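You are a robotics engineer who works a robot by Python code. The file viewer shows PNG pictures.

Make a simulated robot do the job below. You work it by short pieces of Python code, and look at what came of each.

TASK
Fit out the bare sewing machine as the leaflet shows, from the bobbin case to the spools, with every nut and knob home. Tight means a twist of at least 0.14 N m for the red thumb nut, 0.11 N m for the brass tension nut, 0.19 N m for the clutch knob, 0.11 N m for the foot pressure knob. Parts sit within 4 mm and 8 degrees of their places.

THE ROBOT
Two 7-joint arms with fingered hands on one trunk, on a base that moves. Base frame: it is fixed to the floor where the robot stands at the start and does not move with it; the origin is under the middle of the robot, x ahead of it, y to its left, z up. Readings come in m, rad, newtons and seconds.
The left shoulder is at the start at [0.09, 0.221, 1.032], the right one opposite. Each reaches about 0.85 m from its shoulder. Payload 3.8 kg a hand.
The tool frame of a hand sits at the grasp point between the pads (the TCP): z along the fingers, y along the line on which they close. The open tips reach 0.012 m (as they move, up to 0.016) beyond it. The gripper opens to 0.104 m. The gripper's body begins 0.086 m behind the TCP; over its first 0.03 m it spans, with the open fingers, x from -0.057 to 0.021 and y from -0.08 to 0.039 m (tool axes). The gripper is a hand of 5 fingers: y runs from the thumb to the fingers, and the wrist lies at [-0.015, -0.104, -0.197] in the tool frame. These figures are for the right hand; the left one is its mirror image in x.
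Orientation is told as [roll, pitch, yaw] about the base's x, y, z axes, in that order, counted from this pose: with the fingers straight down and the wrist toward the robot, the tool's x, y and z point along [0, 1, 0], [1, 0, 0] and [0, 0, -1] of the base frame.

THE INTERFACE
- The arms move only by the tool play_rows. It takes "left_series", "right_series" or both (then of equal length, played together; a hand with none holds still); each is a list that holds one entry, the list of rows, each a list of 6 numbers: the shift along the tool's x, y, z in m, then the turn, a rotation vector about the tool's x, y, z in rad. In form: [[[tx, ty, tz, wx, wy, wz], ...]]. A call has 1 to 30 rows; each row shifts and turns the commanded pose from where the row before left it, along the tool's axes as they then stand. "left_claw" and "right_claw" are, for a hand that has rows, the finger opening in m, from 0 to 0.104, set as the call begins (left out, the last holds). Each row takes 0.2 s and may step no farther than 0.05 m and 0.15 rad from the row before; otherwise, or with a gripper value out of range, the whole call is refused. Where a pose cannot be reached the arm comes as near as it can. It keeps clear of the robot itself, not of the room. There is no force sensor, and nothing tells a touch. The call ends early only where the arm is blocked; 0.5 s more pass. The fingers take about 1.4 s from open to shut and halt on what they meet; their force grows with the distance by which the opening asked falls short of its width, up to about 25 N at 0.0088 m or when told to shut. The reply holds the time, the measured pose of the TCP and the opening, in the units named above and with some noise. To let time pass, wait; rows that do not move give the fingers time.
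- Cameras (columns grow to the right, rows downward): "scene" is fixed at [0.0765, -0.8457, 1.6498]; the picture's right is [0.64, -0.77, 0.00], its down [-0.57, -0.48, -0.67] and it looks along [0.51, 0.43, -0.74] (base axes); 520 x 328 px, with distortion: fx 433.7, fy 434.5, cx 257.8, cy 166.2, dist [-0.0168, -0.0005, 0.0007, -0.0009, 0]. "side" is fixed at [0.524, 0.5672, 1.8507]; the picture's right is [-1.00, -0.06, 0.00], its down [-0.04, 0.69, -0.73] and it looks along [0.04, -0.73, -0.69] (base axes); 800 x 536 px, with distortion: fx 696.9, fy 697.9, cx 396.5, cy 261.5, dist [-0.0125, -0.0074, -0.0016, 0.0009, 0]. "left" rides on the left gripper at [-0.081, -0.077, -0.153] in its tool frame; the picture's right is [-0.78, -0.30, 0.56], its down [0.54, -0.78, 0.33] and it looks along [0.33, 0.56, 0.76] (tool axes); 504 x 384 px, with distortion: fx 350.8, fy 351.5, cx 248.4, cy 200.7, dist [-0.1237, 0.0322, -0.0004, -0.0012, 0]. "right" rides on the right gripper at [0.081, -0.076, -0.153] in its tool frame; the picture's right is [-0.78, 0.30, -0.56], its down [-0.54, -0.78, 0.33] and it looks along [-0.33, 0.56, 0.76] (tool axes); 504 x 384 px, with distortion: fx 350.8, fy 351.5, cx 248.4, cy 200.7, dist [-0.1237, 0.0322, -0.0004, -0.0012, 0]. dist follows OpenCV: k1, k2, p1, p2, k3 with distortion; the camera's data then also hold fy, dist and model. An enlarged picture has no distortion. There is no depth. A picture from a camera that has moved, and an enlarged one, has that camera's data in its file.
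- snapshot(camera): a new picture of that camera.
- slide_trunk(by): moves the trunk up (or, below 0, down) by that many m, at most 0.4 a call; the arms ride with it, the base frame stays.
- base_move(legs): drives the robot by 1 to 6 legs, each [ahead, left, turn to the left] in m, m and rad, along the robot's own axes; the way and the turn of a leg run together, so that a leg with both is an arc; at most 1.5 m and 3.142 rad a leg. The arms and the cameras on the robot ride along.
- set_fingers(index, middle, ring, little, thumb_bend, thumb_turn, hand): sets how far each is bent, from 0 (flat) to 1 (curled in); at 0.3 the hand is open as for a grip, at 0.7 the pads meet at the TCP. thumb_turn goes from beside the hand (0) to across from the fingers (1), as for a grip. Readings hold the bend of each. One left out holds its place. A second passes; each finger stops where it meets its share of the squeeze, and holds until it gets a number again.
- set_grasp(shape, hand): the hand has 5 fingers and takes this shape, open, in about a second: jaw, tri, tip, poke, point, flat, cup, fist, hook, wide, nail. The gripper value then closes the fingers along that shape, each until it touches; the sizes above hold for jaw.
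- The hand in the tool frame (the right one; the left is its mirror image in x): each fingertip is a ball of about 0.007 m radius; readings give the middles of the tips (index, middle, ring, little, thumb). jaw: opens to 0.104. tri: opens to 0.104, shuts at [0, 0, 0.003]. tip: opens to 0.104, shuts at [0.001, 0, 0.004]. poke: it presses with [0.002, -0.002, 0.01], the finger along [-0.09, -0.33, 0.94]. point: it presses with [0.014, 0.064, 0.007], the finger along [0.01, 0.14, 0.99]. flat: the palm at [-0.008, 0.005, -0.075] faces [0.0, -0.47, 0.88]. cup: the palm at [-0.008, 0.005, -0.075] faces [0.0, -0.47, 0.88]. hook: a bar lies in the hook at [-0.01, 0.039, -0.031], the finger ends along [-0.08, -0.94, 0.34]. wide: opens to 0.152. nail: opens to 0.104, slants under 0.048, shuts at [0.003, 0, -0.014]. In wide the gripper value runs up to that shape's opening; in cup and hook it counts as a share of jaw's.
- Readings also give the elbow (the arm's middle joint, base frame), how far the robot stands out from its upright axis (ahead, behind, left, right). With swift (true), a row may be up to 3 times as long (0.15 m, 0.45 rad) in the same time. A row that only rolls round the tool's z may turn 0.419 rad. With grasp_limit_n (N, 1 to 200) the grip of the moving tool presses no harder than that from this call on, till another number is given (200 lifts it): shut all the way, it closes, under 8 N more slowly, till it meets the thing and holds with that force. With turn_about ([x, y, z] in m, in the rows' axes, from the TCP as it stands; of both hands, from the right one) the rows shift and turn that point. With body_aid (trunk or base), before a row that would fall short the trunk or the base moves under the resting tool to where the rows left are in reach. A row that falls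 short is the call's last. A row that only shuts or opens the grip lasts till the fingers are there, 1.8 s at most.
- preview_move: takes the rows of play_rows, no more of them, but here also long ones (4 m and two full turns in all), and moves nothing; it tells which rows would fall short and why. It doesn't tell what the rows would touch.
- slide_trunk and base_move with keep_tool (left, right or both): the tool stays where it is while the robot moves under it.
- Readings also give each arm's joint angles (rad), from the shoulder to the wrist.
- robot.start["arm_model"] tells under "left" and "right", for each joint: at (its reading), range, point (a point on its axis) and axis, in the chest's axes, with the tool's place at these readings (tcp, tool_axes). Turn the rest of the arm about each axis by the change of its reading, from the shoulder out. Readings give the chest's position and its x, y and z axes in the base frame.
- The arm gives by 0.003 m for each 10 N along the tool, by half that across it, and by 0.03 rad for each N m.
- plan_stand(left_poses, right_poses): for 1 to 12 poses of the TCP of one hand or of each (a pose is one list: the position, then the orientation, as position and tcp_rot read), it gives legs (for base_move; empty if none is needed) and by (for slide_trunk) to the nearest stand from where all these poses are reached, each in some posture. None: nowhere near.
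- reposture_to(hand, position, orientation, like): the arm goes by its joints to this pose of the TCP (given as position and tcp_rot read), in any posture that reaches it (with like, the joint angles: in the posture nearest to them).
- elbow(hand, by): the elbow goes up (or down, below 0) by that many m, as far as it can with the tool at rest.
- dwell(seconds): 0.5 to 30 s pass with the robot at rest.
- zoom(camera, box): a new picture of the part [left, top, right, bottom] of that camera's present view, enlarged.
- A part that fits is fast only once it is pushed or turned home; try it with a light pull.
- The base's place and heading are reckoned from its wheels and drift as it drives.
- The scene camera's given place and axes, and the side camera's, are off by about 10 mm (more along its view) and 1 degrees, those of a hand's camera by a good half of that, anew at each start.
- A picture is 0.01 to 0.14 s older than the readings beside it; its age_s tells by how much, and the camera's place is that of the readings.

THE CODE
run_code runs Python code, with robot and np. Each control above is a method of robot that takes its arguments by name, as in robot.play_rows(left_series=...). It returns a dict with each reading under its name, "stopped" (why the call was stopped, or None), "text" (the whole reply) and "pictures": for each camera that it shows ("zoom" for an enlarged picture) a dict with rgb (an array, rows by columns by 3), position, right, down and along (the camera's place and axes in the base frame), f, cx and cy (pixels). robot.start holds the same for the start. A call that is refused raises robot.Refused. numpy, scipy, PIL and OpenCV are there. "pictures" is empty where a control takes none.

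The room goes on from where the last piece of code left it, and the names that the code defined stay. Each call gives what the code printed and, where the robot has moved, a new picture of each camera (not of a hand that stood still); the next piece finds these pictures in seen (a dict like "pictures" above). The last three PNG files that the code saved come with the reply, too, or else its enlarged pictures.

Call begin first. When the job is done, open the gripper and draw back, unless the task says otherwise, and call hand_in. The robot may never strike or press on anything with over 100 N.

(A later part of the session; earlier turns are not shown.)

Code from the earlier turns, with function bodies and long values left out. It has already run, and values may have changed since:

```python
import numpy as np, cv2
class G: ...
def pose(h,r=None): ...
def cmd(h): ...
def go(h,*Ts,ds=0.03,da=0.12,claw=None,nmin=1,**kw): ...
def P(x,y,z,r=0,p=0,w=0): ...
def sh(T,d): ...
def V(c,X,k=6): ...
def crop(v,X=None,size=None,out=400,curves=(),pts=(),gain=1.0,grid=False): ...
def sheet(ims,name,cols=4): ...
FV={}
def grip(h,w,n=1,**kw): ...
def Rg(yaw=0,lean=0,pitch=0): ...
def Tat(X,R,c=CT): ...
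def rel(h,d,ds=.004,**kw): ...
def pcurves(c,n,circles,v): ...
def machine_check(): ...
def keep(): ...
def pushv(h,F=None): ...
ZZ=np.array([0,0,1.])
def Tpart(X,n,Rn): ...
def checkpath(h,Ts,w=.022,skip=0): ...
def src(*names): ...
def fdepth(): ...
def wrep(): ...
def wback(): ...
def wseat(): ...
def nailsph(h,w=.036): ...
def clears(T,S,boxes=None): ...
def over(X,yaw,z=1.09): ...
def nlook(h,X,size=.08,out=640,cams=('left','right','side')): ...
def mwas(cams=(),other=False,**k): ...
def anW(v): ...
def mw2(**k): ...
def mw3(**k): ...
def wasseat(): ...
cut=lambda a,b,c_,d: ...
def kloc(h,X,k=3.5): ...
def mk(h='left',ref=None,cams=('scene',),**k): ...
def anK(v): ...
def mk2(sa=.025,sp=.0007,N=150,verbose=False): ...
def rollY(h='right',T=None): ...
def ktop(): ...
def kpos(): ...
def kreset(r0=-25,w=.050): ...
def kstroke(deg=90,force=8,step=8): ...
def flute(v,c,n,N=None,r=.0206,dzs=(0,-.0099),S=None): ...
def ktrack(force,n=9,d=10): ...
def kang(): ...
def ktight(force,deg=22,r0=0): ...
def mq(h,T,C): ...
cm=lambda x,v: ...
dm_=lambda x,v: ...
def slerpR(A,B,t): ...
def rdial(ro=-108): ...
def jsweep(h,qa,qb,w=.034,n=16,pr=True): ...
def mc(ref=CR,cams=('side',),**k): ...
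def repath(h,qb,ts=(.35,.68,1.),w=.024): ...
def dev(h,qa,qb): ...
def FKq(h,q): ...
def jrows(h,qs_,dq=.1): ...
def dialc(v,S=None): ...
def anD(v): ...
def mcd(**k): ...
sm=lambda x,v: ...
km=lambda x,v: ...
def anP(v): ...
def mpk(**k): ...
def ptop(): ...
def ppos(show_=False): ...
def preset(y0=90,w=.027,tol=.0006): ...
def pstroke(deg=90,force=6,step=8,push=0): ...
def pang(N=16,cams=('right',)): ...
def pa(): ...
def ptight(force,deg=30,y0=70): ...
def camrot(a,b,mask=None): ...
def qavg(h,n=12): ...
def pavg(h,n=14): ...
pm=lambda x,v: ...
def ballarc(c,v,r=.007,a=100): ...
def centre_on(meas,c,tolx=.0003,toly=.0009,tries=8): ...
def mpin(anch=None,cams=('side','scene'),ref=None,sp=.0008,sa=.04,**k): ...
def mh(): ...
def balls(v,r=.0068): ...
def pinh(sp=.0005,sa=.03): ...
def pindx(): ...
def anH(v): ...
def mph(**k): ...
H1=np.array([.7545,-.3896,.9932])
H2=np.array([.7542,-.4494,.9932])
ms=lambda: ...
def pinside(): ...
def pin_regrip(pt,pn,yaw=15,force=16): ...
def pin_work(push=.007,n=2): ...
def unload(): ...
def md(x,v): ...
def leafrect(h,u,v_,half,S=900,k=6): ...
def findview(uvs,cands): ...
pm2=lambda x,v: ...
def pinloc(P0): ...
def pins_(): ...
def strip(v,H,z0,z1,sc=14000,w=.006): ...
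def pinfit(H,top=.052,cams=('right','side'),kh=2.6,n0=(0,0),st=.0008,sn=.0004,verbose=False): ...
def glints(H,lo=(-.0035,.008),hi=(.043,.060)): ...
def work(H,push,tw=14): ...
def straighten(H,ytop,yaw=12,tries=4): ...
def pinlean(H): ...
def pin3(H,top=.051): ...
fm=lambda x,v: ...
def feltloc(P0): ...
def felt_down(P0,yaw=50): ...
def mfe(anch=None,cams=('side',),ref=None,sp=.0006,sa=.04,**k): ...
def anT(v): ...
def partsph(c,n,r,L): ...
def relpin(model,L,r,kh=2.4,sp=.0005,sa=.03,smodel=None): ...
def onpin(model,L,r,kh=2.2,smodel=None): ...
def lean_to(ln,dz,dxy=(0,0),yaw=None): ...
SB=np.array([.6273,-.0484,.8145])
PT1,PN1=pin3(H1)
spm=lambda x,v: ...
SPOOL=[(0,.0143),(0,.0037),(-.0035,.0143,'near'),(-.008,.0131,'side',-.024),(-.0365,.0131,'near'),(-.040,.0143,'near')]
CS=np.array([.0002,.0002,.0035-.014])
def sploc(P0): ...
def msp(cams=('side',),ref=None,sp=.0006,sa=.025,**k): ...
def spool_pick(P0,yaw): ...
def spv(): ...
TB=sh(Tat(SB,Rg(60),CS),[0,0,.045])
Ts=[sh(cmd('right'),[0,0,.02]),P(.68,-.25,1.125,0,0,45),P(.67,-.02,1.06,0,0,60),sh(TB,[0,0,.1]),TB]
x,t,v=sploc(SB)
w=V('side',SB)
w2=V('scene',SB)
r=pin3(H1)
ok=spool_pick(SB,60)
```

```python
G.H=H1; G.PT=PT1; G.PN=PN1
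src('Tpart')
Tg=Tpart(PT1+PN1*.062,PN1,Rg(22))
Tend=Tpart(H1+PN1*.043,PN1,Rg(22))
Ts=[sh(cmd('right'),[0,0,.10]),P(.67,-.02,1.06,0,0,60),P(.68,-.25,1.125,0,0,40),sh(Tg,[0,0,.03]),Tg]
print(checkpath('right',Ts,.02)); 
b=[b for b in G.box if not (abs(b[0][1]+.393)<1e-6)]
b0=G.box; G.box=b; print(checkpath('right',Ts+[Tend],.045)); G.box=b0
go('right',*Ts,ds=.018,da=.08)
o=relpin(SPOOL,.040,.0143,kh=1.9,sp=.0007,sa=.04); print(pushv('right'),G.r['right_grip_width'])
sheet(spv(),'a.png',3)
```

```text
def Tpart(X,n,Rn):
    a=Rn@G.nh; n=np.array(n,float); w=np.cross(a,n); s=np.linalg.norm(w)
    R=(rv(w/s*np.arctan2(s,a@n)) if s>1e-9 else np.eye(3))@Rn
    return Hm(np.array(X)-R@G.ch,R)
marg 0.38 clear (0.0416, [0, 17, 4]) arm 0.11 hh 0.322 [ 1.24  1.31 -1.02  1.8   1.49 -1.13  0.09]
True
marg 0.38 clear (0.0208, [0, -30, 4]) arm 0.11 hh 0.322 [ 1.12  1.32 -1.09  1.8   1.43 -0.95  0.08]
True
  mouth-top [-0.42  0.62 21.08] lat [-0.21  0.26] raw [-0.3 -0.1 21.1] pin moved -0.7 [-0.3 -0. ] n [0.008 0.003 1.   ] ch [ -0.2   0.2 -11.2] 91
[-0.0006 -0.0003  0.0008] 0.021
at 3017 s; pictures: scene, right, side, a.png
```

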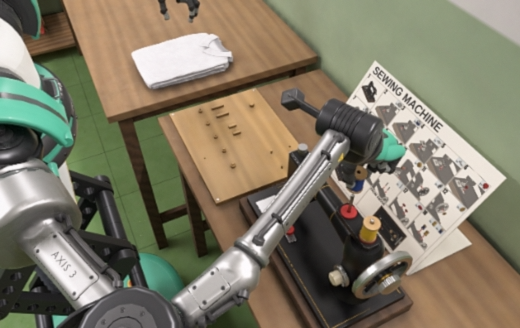

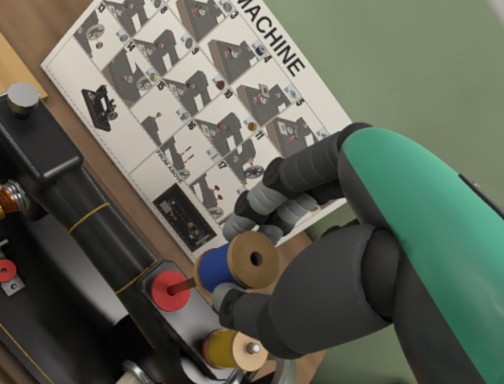

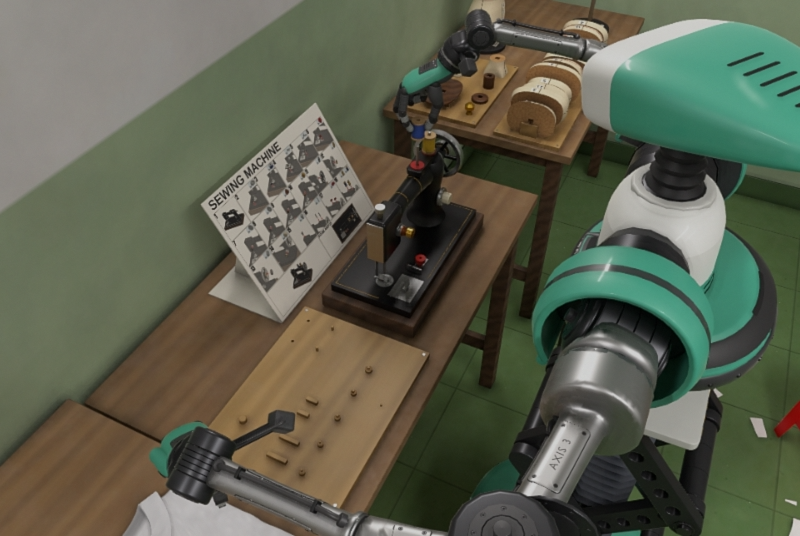

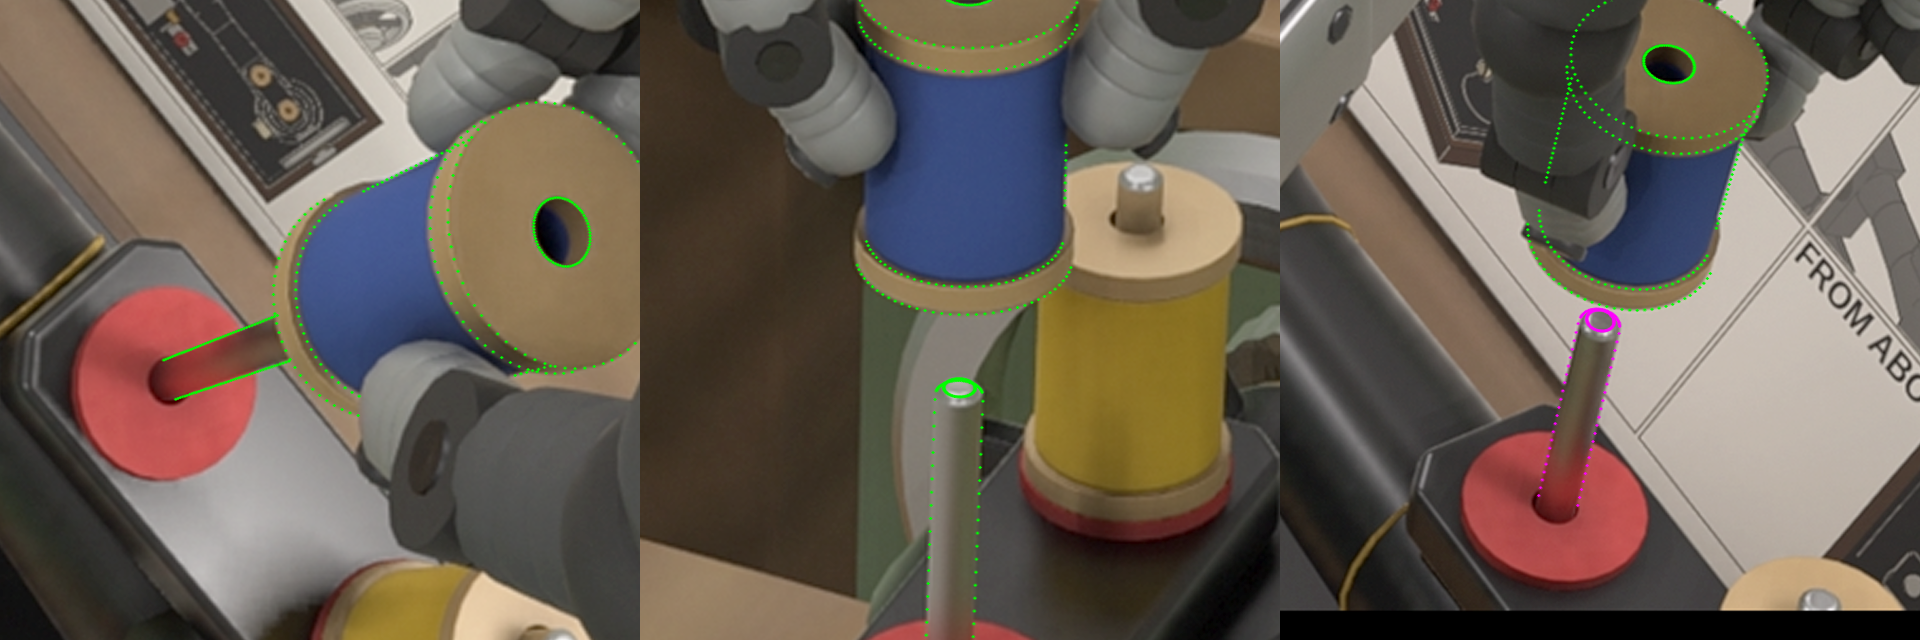

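```python
def RP(): 
    o=relpin(SPOOL,.040,.0143,kh=1.9,sp=.0007,sa=.04); p=pushv('right'); print('   push',p,'top',np.round((G.c-G.H)*1000,1)); return o,p
rel('right',-G.PN*.014-np.r_[G.lat[:2],0]*.6,ds=.004); o,p=RP()
rel('right',-G.PN*(o[2]-.0022)-np.r_[G.lat[:2],0]*.6,ds=.0025); o,p=RP()
sheet(spv(),'a.png',3)
```

```text
mouth-top [-0.43  0.58  7.13] lat [-0.35  0.46] raw [-0.1 -0.4  7.5] pin moved -0.7 [-0.4 -0. ] n [0.007 0.003 1.   ] ch [ -0.2   0.2 -11.2] 63
   push [-0.0004 -0.0006 -0.0002] top [-0.3  0.6 98.6]
  mouth-top [ 0.02 -0.68  2.17] lat [ 0.04 -0.72] raw [ 0.2 -1.2  2.5] pin moved -0.4 [-0.1 -0. ] n [0.009 0.003 1.   ] ch [ -0.2   0.2 -11.2] 55
   push [-0.0009 -0.0002  0.0004] top [ 0.  -0.2 93.6]
at 3019 s; pictures: scene, right, side, a.png
```

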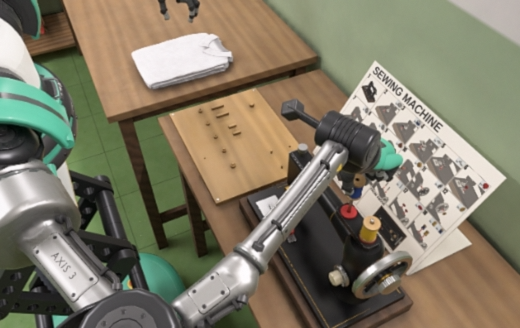

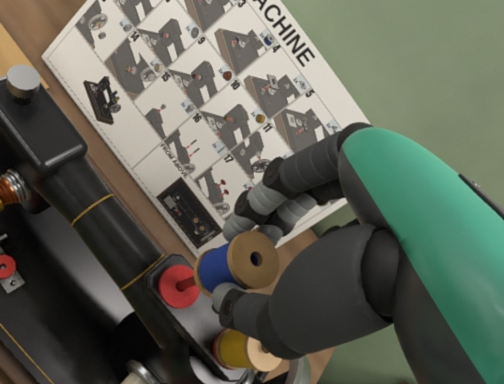

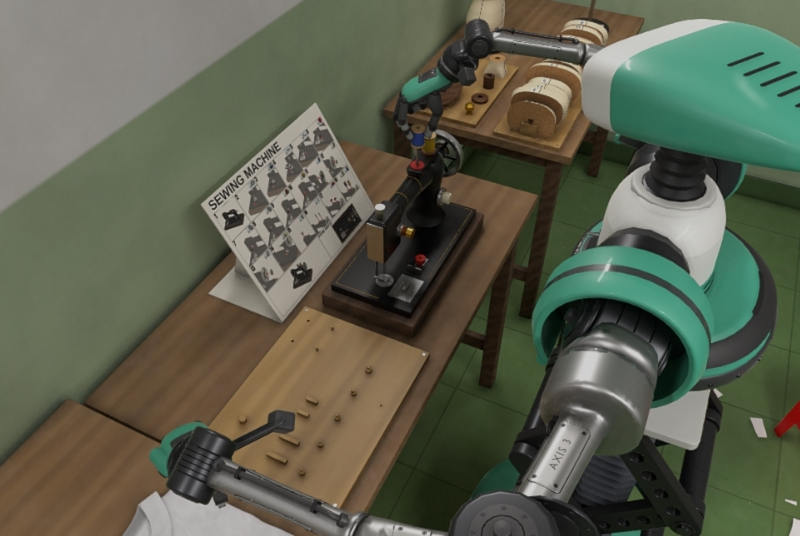

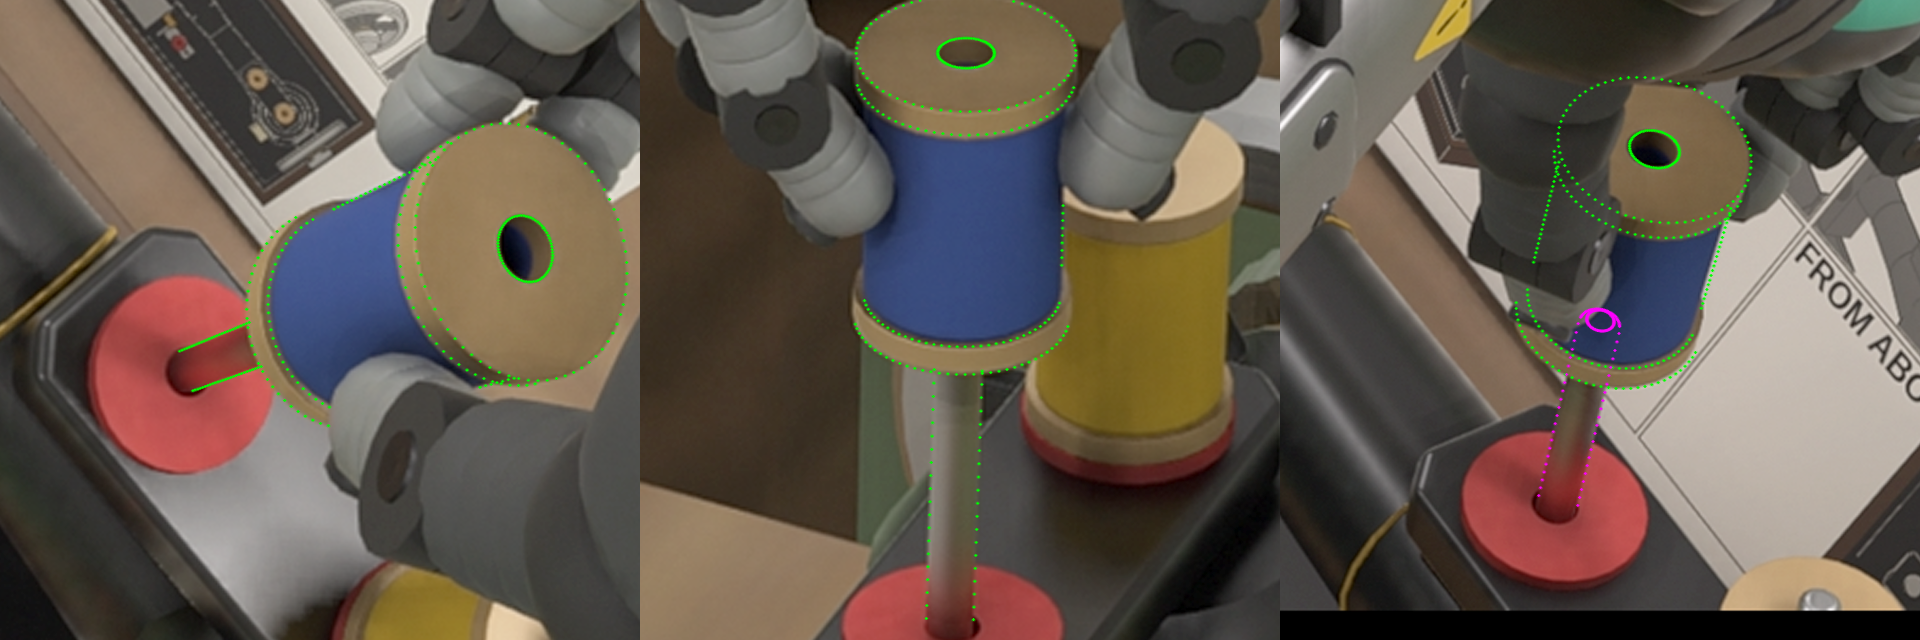

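```python
rel('right',-G.PN*.004+np.array([0,.0004,0]),ds=.0015); o,p=RP()
if p[2]>-.0022:
    rel('right',-G.PN*.003,ds=.0015); o,p=RP()
sheet(spv(),'a.png',3)
```

```text
mouth-top [ 0.34  0.74 -0.82] lat [0.33 0.75] raw [ 0.3 -0.2 -0.1] pin moved -0.8 [-0.3  0. ] n [0.008 0.008 1.   ] ch [ -0.2   0.2 -11.2] 47
   push [-0.0005 -0.0005 -0.0005] top [ 0.1  1.  91. ]
  mouth-top [-0.32  0.83 -3.92] lat [-0.36  0.9 ] raw [ 0.4 -0.4 -4. ] pin moved -0.8 [-0.  0.] n [0.009 0.003 1.   ] ch [ -0.2   0.2 -11.2] 39
   push [-0.0007 -0.0004  0.0001] top [ 0.2  0.6 87.1]
at 3021 s; pictures: scene, right, side, a.png
```

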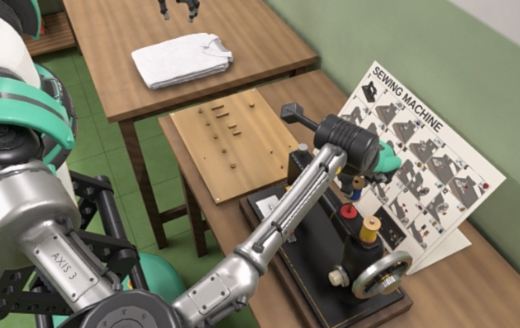

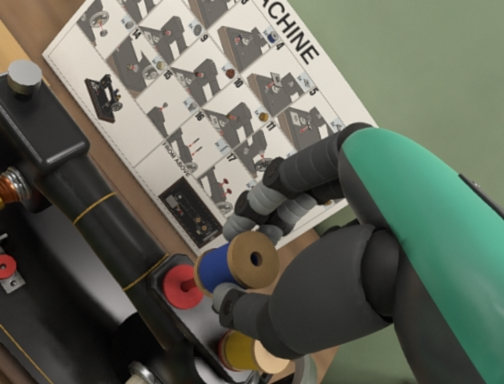

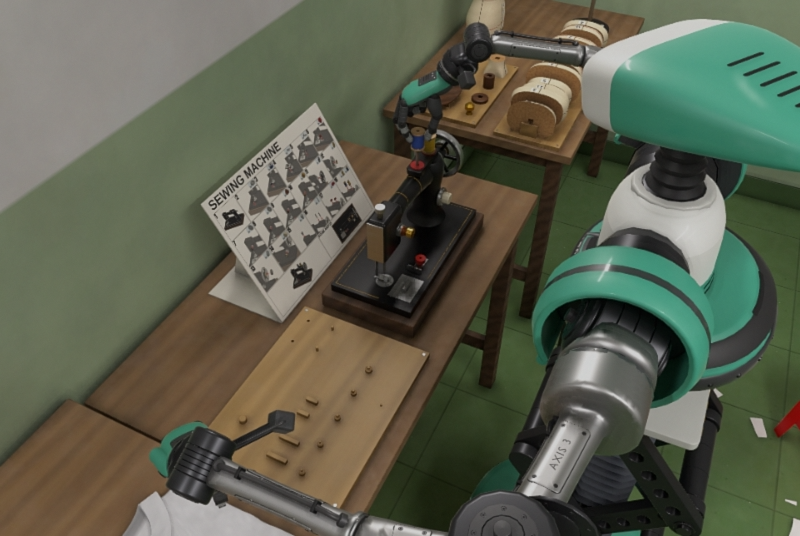

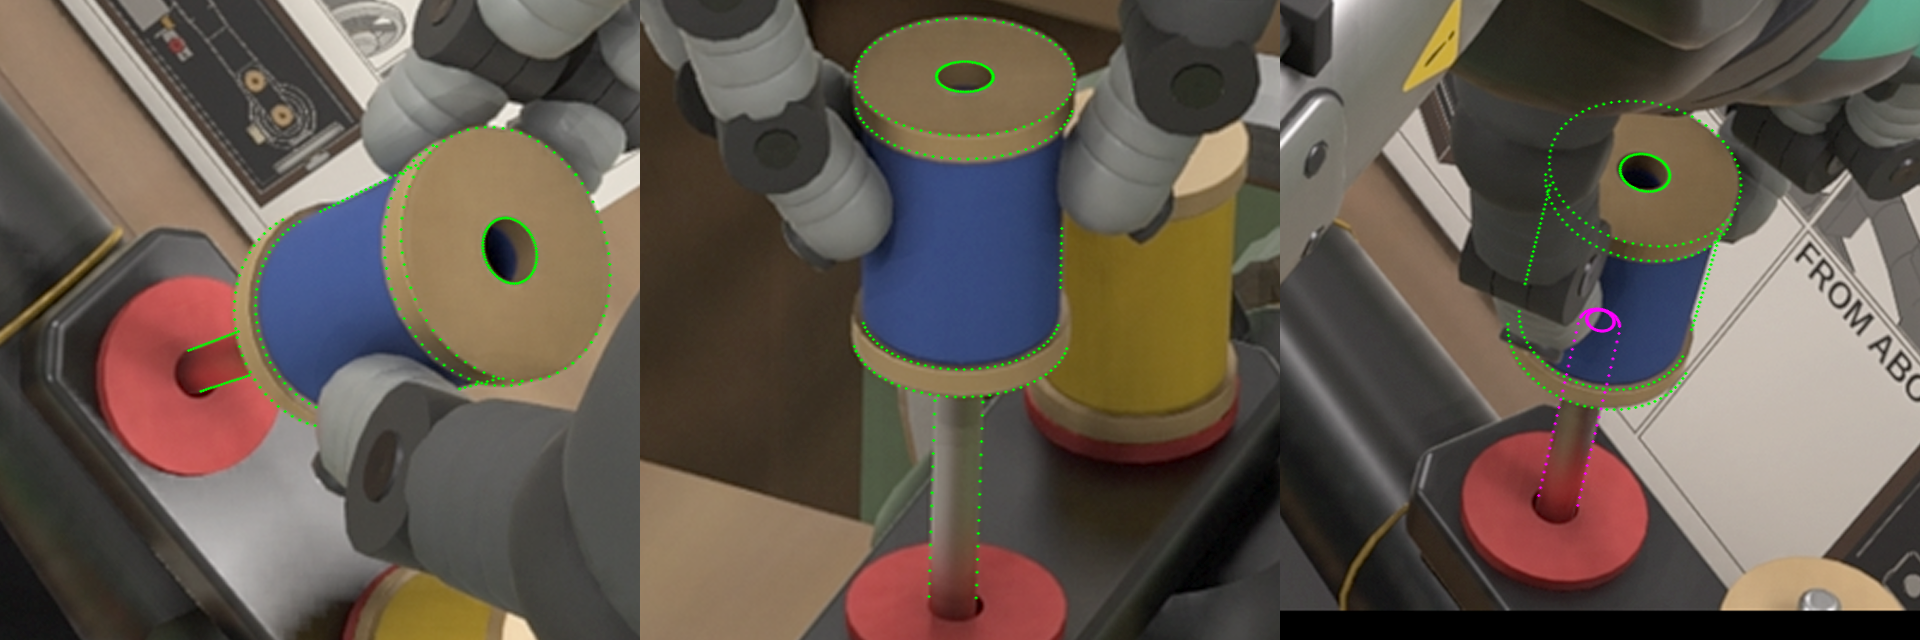

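```python
dn=-np.array([-.002,.012,1.])
for d in (.005,.007,.009,.009,.009):
    rel('right',dn*d,ds=.003); o,p=RP()
    if p[2]<-.0022: print('held'); break
sheet(spv(),'a.png',3)
```

```text
mouth-top [-1.28  2.51 -8.81] lat [-1.37  2.66] raw [-0.  -0.  -9.4] pin moved -2.1 [-0.6  0. ] n [0.006 0.011 1.   ] ch [ -0.1   0.2 -11.2] 25
   push [-0.0001 -0.0008  0.0002] top [-0.3  1.3 81.7]
  mouth-top [ -0.17  -0.05 -16.24] lat [-0.33  0.23] raw [ -0.1  -1.  -16.1] pin moved -0.4 [-0.3 -0. ] n [ 0.009 -0.001  1.   ] ch [ -0.1   0.1 -11.1] 12
   push [-0.0002  0.0005 -0.0002] top [-0.2 -0.2 75. ]
  mouth-top [ -0.47   0.69 -24.69] lat [-0.71  1.11] raw [  0.3  -1.2 -24.7] pin moved 0.0 [ 0. -0.] n [ 0.009 -0.002  1.   ] ch [ -0.1   0.1 -11.1] 0
   push [-0.0002  0.0001  0.0001] top [ 0.1 -0.4 66.4]
  mouth-top [ -0.37   0.37 -33.32] lat [-0.7   0.94] raw [  0.7  -0.5 -33.3] pin moved 0.0 [0. 0.] n [ 0.006 -0.004  1.   ] ch [ -0.5  -0.1 -11.2] 0
   push [-0.0005 -0.0014 -0.0002] top [ 0.4  0.2 57.8]
  mouth-top [  1.8   -1.93 -42.74] lat [ 1.37 -1.2 ] raw [  0.9  -1.2 -42.7] pin moved 0.0 [-1. -1.] n [-0.011 -0.     1.   ] ch [ -0.3  -0.3 -11. ] 0
   push [-0.0003 -0.0002  0.0003] top [-0.  -0.4 48.4]
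at 3026 s; pictures: scene, right, side, a.png
```

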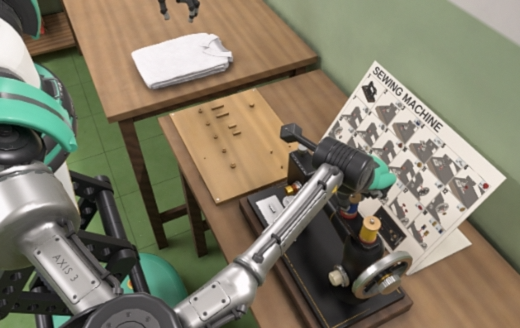

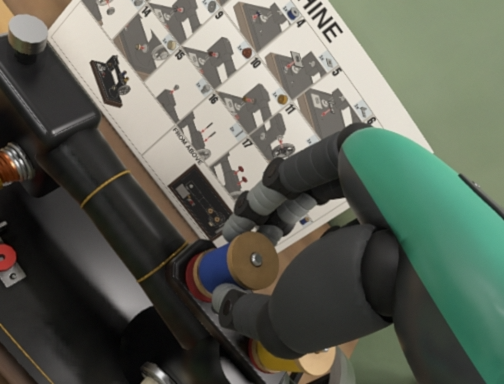

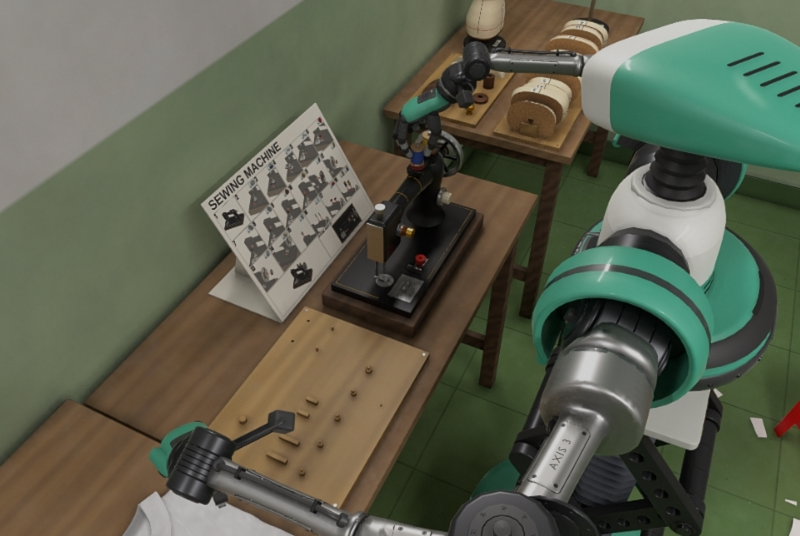

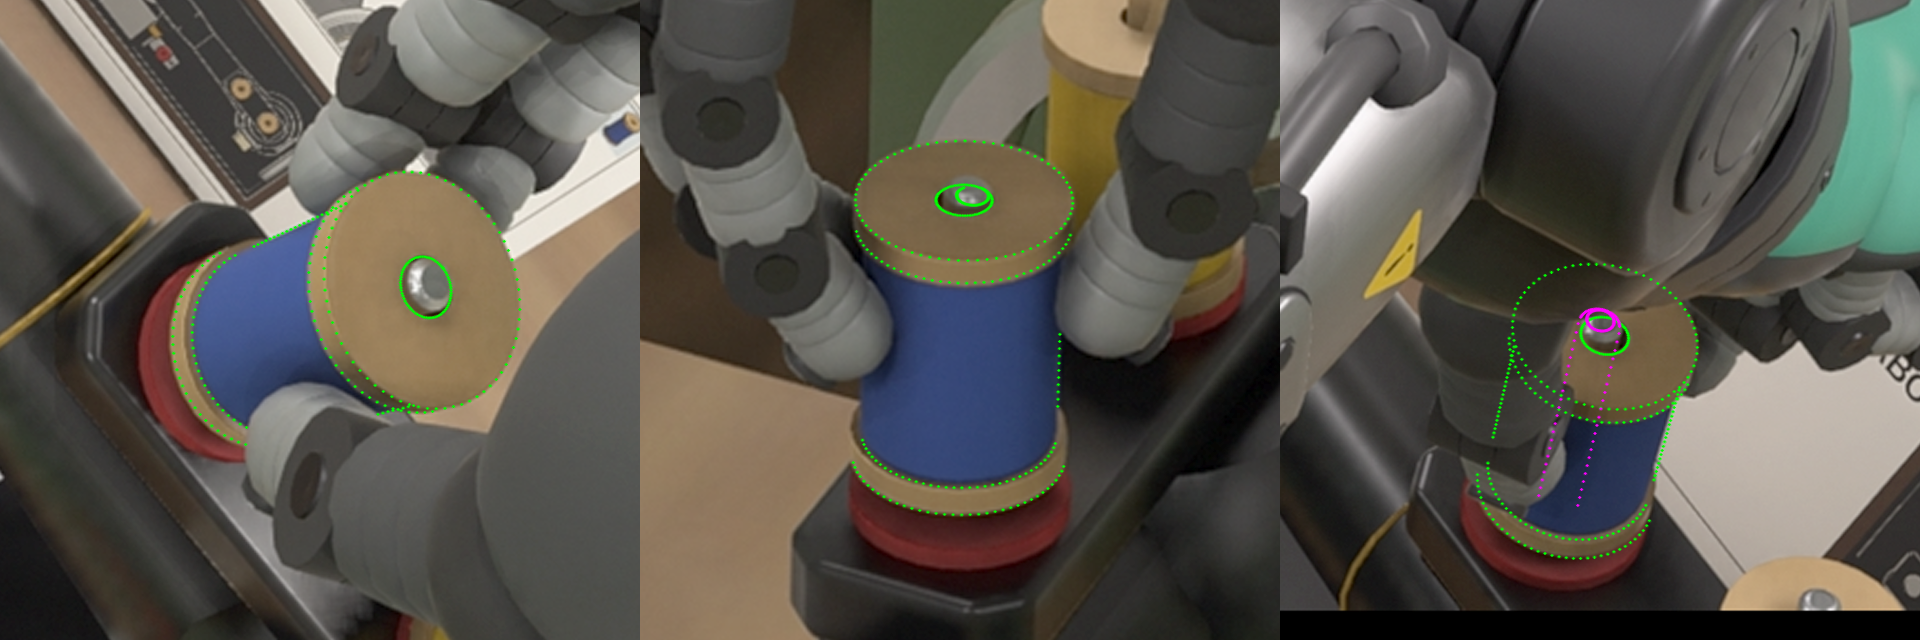

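```python
rel('right',dn*.0054,ds=.0015); o,p=RP()
grip('right',.044,grasp_limit_n=6); print(G.r['right_grip_width'])
rel('right',[0,0,.03],ds=.006); rel('right',[0,0,.05],ds=.012)
G.box.append(([.739,-.4045,.99],[.7695,-.3745,1.037])); keep()
w=V('side',H1+ZZ*.03); w2=V('scene',H1+ZZ*.03); v=V('right',H1+ZZ*.03,2.0)
sheet([crop(x,(H1+H2)/2+ZZ*.025,.13,640,[np.repeat(np.vstack(pcurves(H+ZZ*.043,ZZ,SPOOL,x)),2,0) for H in (H1,H2)],gain=1.3) for x in (v,w,w2)],'a.png',3)
```

```text
mouth-top [  1.33  -1.43 -47.25] lat [ 0.85 -0.62] raw [ -0.   -0.2 -47.4] pin moved -0.1 [-1.  -1.3] n [ 0.    -0.002  1.   ] ch [ -0.3  -0.2 -11. ] 8
   push [ 0.0001 -0.001  -0.0003] top [-0.5  0.6 43.7]
0.0432
at 3032 s; pictures: scene, right, side, a.png
```

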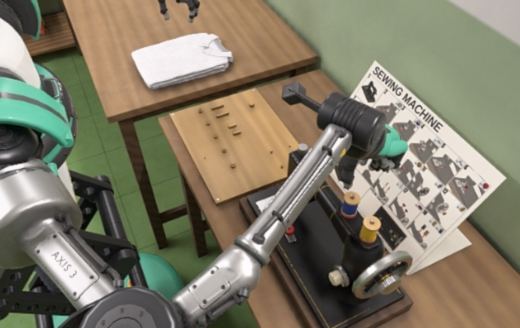

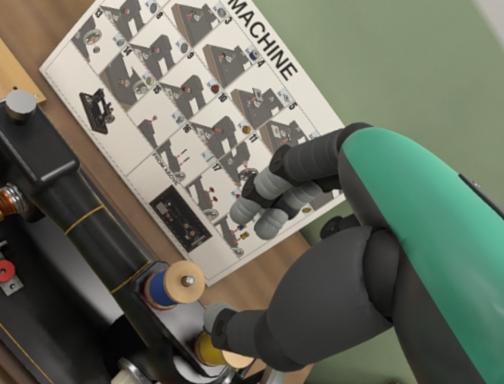

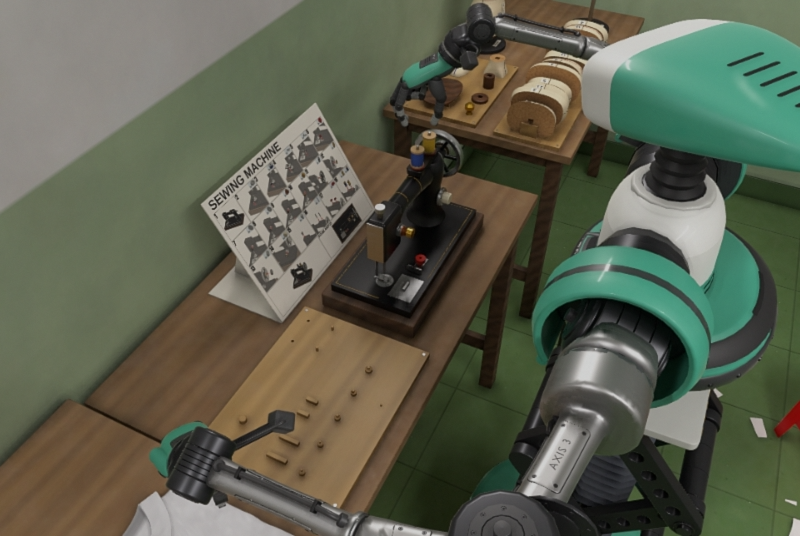

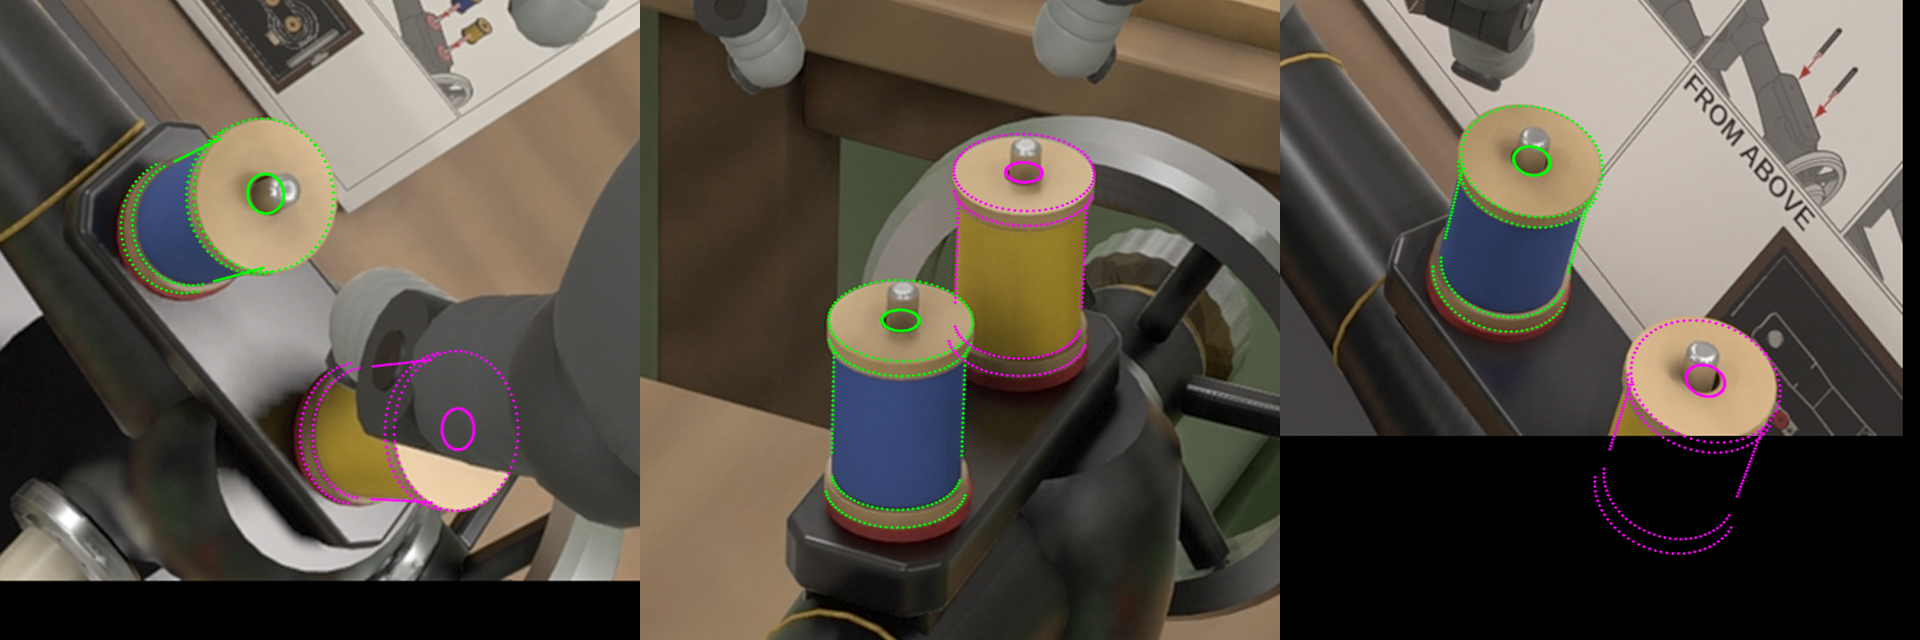

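```python
Ts=[sh(cmd('right'),[0,0,.03]),P(.62,-.25,1.13,0,0,35),P(.56,-.10,1.08,0,0,50)]
ok=checkpath('right',Ts,.06)
go('right',*Ts,ds=.025,claw=.06)
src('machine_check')
machine_check()
```

```text
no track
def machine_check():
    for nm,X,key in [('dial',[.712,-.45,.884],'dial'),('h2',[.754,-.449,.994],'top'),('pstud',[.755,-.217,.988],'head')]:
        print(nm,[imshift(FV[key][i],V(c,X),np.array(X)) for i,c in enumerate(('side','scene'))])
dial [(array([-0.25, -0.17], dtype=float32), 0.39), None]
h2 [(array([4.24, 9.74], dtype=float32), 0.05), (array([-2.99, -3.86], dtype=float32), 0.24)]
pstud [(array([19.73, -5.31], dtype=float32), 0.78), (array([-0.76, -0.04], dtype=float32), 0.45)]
at 3036 s; pictures: scene, right, side, 7664_zoom.png, 7665_zoom.png, 7666_zoom.png
```

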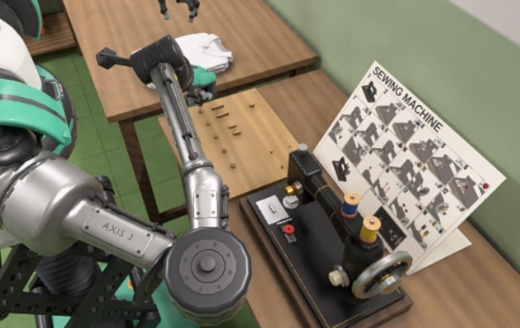

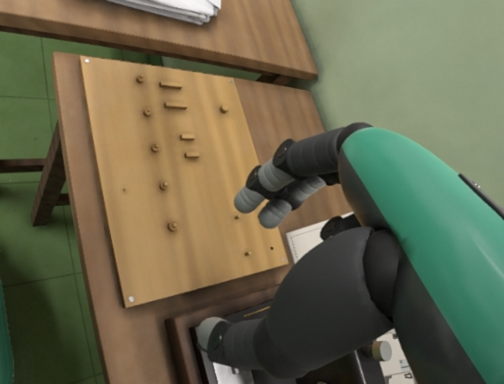

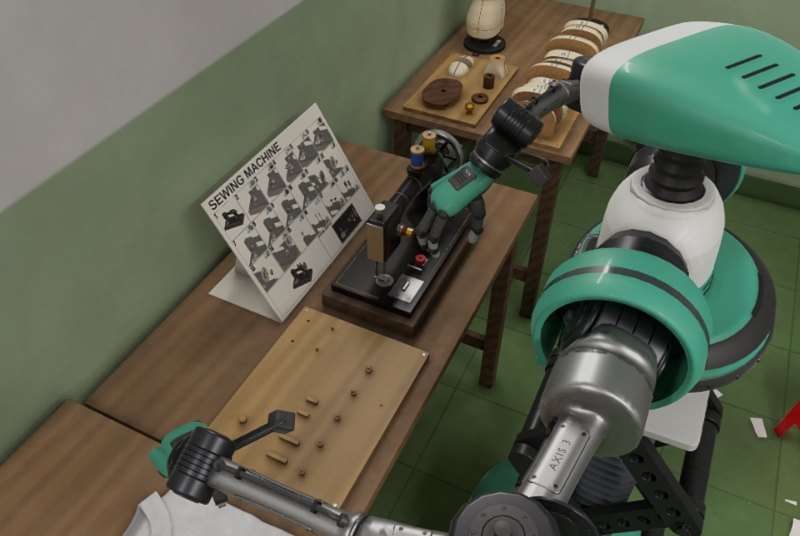

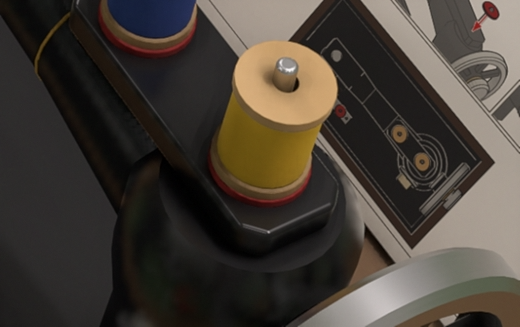

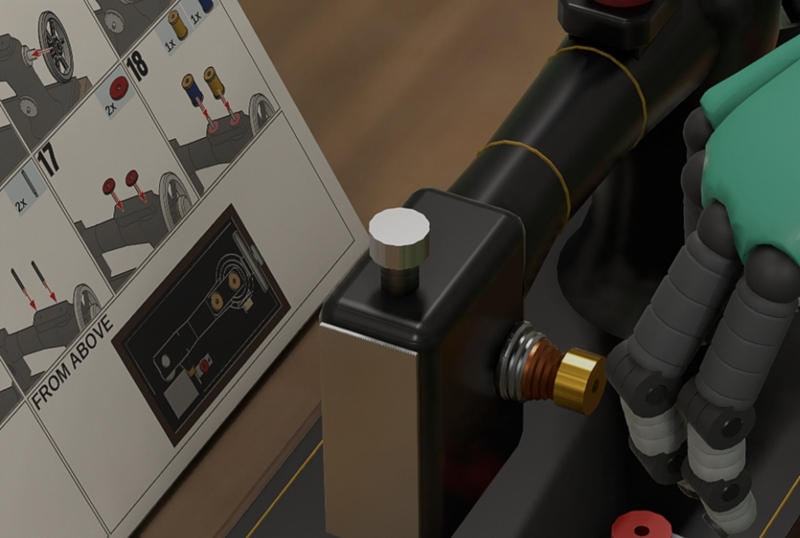

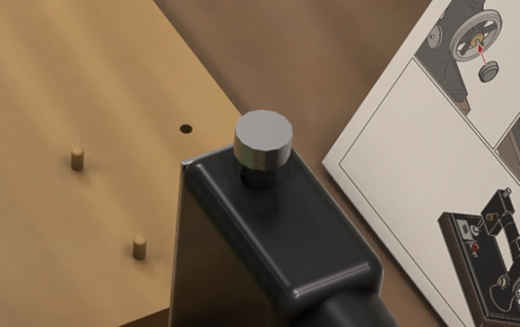

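```python
print(np.round(cmd('right')[:3,3],3),np.round(pose('right')[:3,3],3),pushv('right'),G.r.get('stopped'))
Ts=[P(.64,-.02,1.06,0,0,60),P(.66,.06,1.0,0,0,65)]
ok=checkpath('right',Ts,.06)
if ok: go('right',*Ts,ds=.025)
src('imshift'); print(FV.keys())
def two(X,size,out=500):
    return [crop(V(c,np.array(X),k),np.array(X),size,out,gain=1.35) for c,k in (('side',6),('scene',6))]
ims=two([.70,-.255,.83],.11)+two([.72,-.245,.95],.11)+two([.754,-.50,.955],.11)+two([.705,-.45,.885],.08)
sheet(ims,'a.png',4)
sheet([crop(V('side',np.array([.75,-.35,.9]),2.6),out=1000,gain=1.3),crop(V('scene',np.array([.75,-.35,.88]),1.9),out=1000,gain=1.3)],'b.png',2)
```

```text
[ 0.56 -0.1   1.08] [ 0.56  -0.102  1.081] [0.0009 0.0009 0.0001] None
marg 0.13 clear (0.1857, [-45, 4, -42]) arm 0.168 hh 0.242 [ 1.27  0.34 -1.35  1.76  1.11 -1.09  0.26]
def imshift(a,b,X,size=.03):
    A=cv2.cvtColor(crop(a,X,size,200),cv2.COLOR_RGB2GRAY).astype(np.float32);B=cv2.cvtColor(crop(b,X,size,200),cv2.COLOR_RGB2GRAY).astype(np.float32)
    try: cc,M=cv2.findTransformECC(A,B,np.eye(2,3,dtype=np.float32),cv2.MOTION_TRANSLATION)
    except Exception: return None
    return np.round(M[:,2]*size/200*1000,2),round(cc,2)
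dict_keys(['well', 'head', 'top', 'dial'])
at 3039 s; pictures: scene, right, side, a.png, b.png
```

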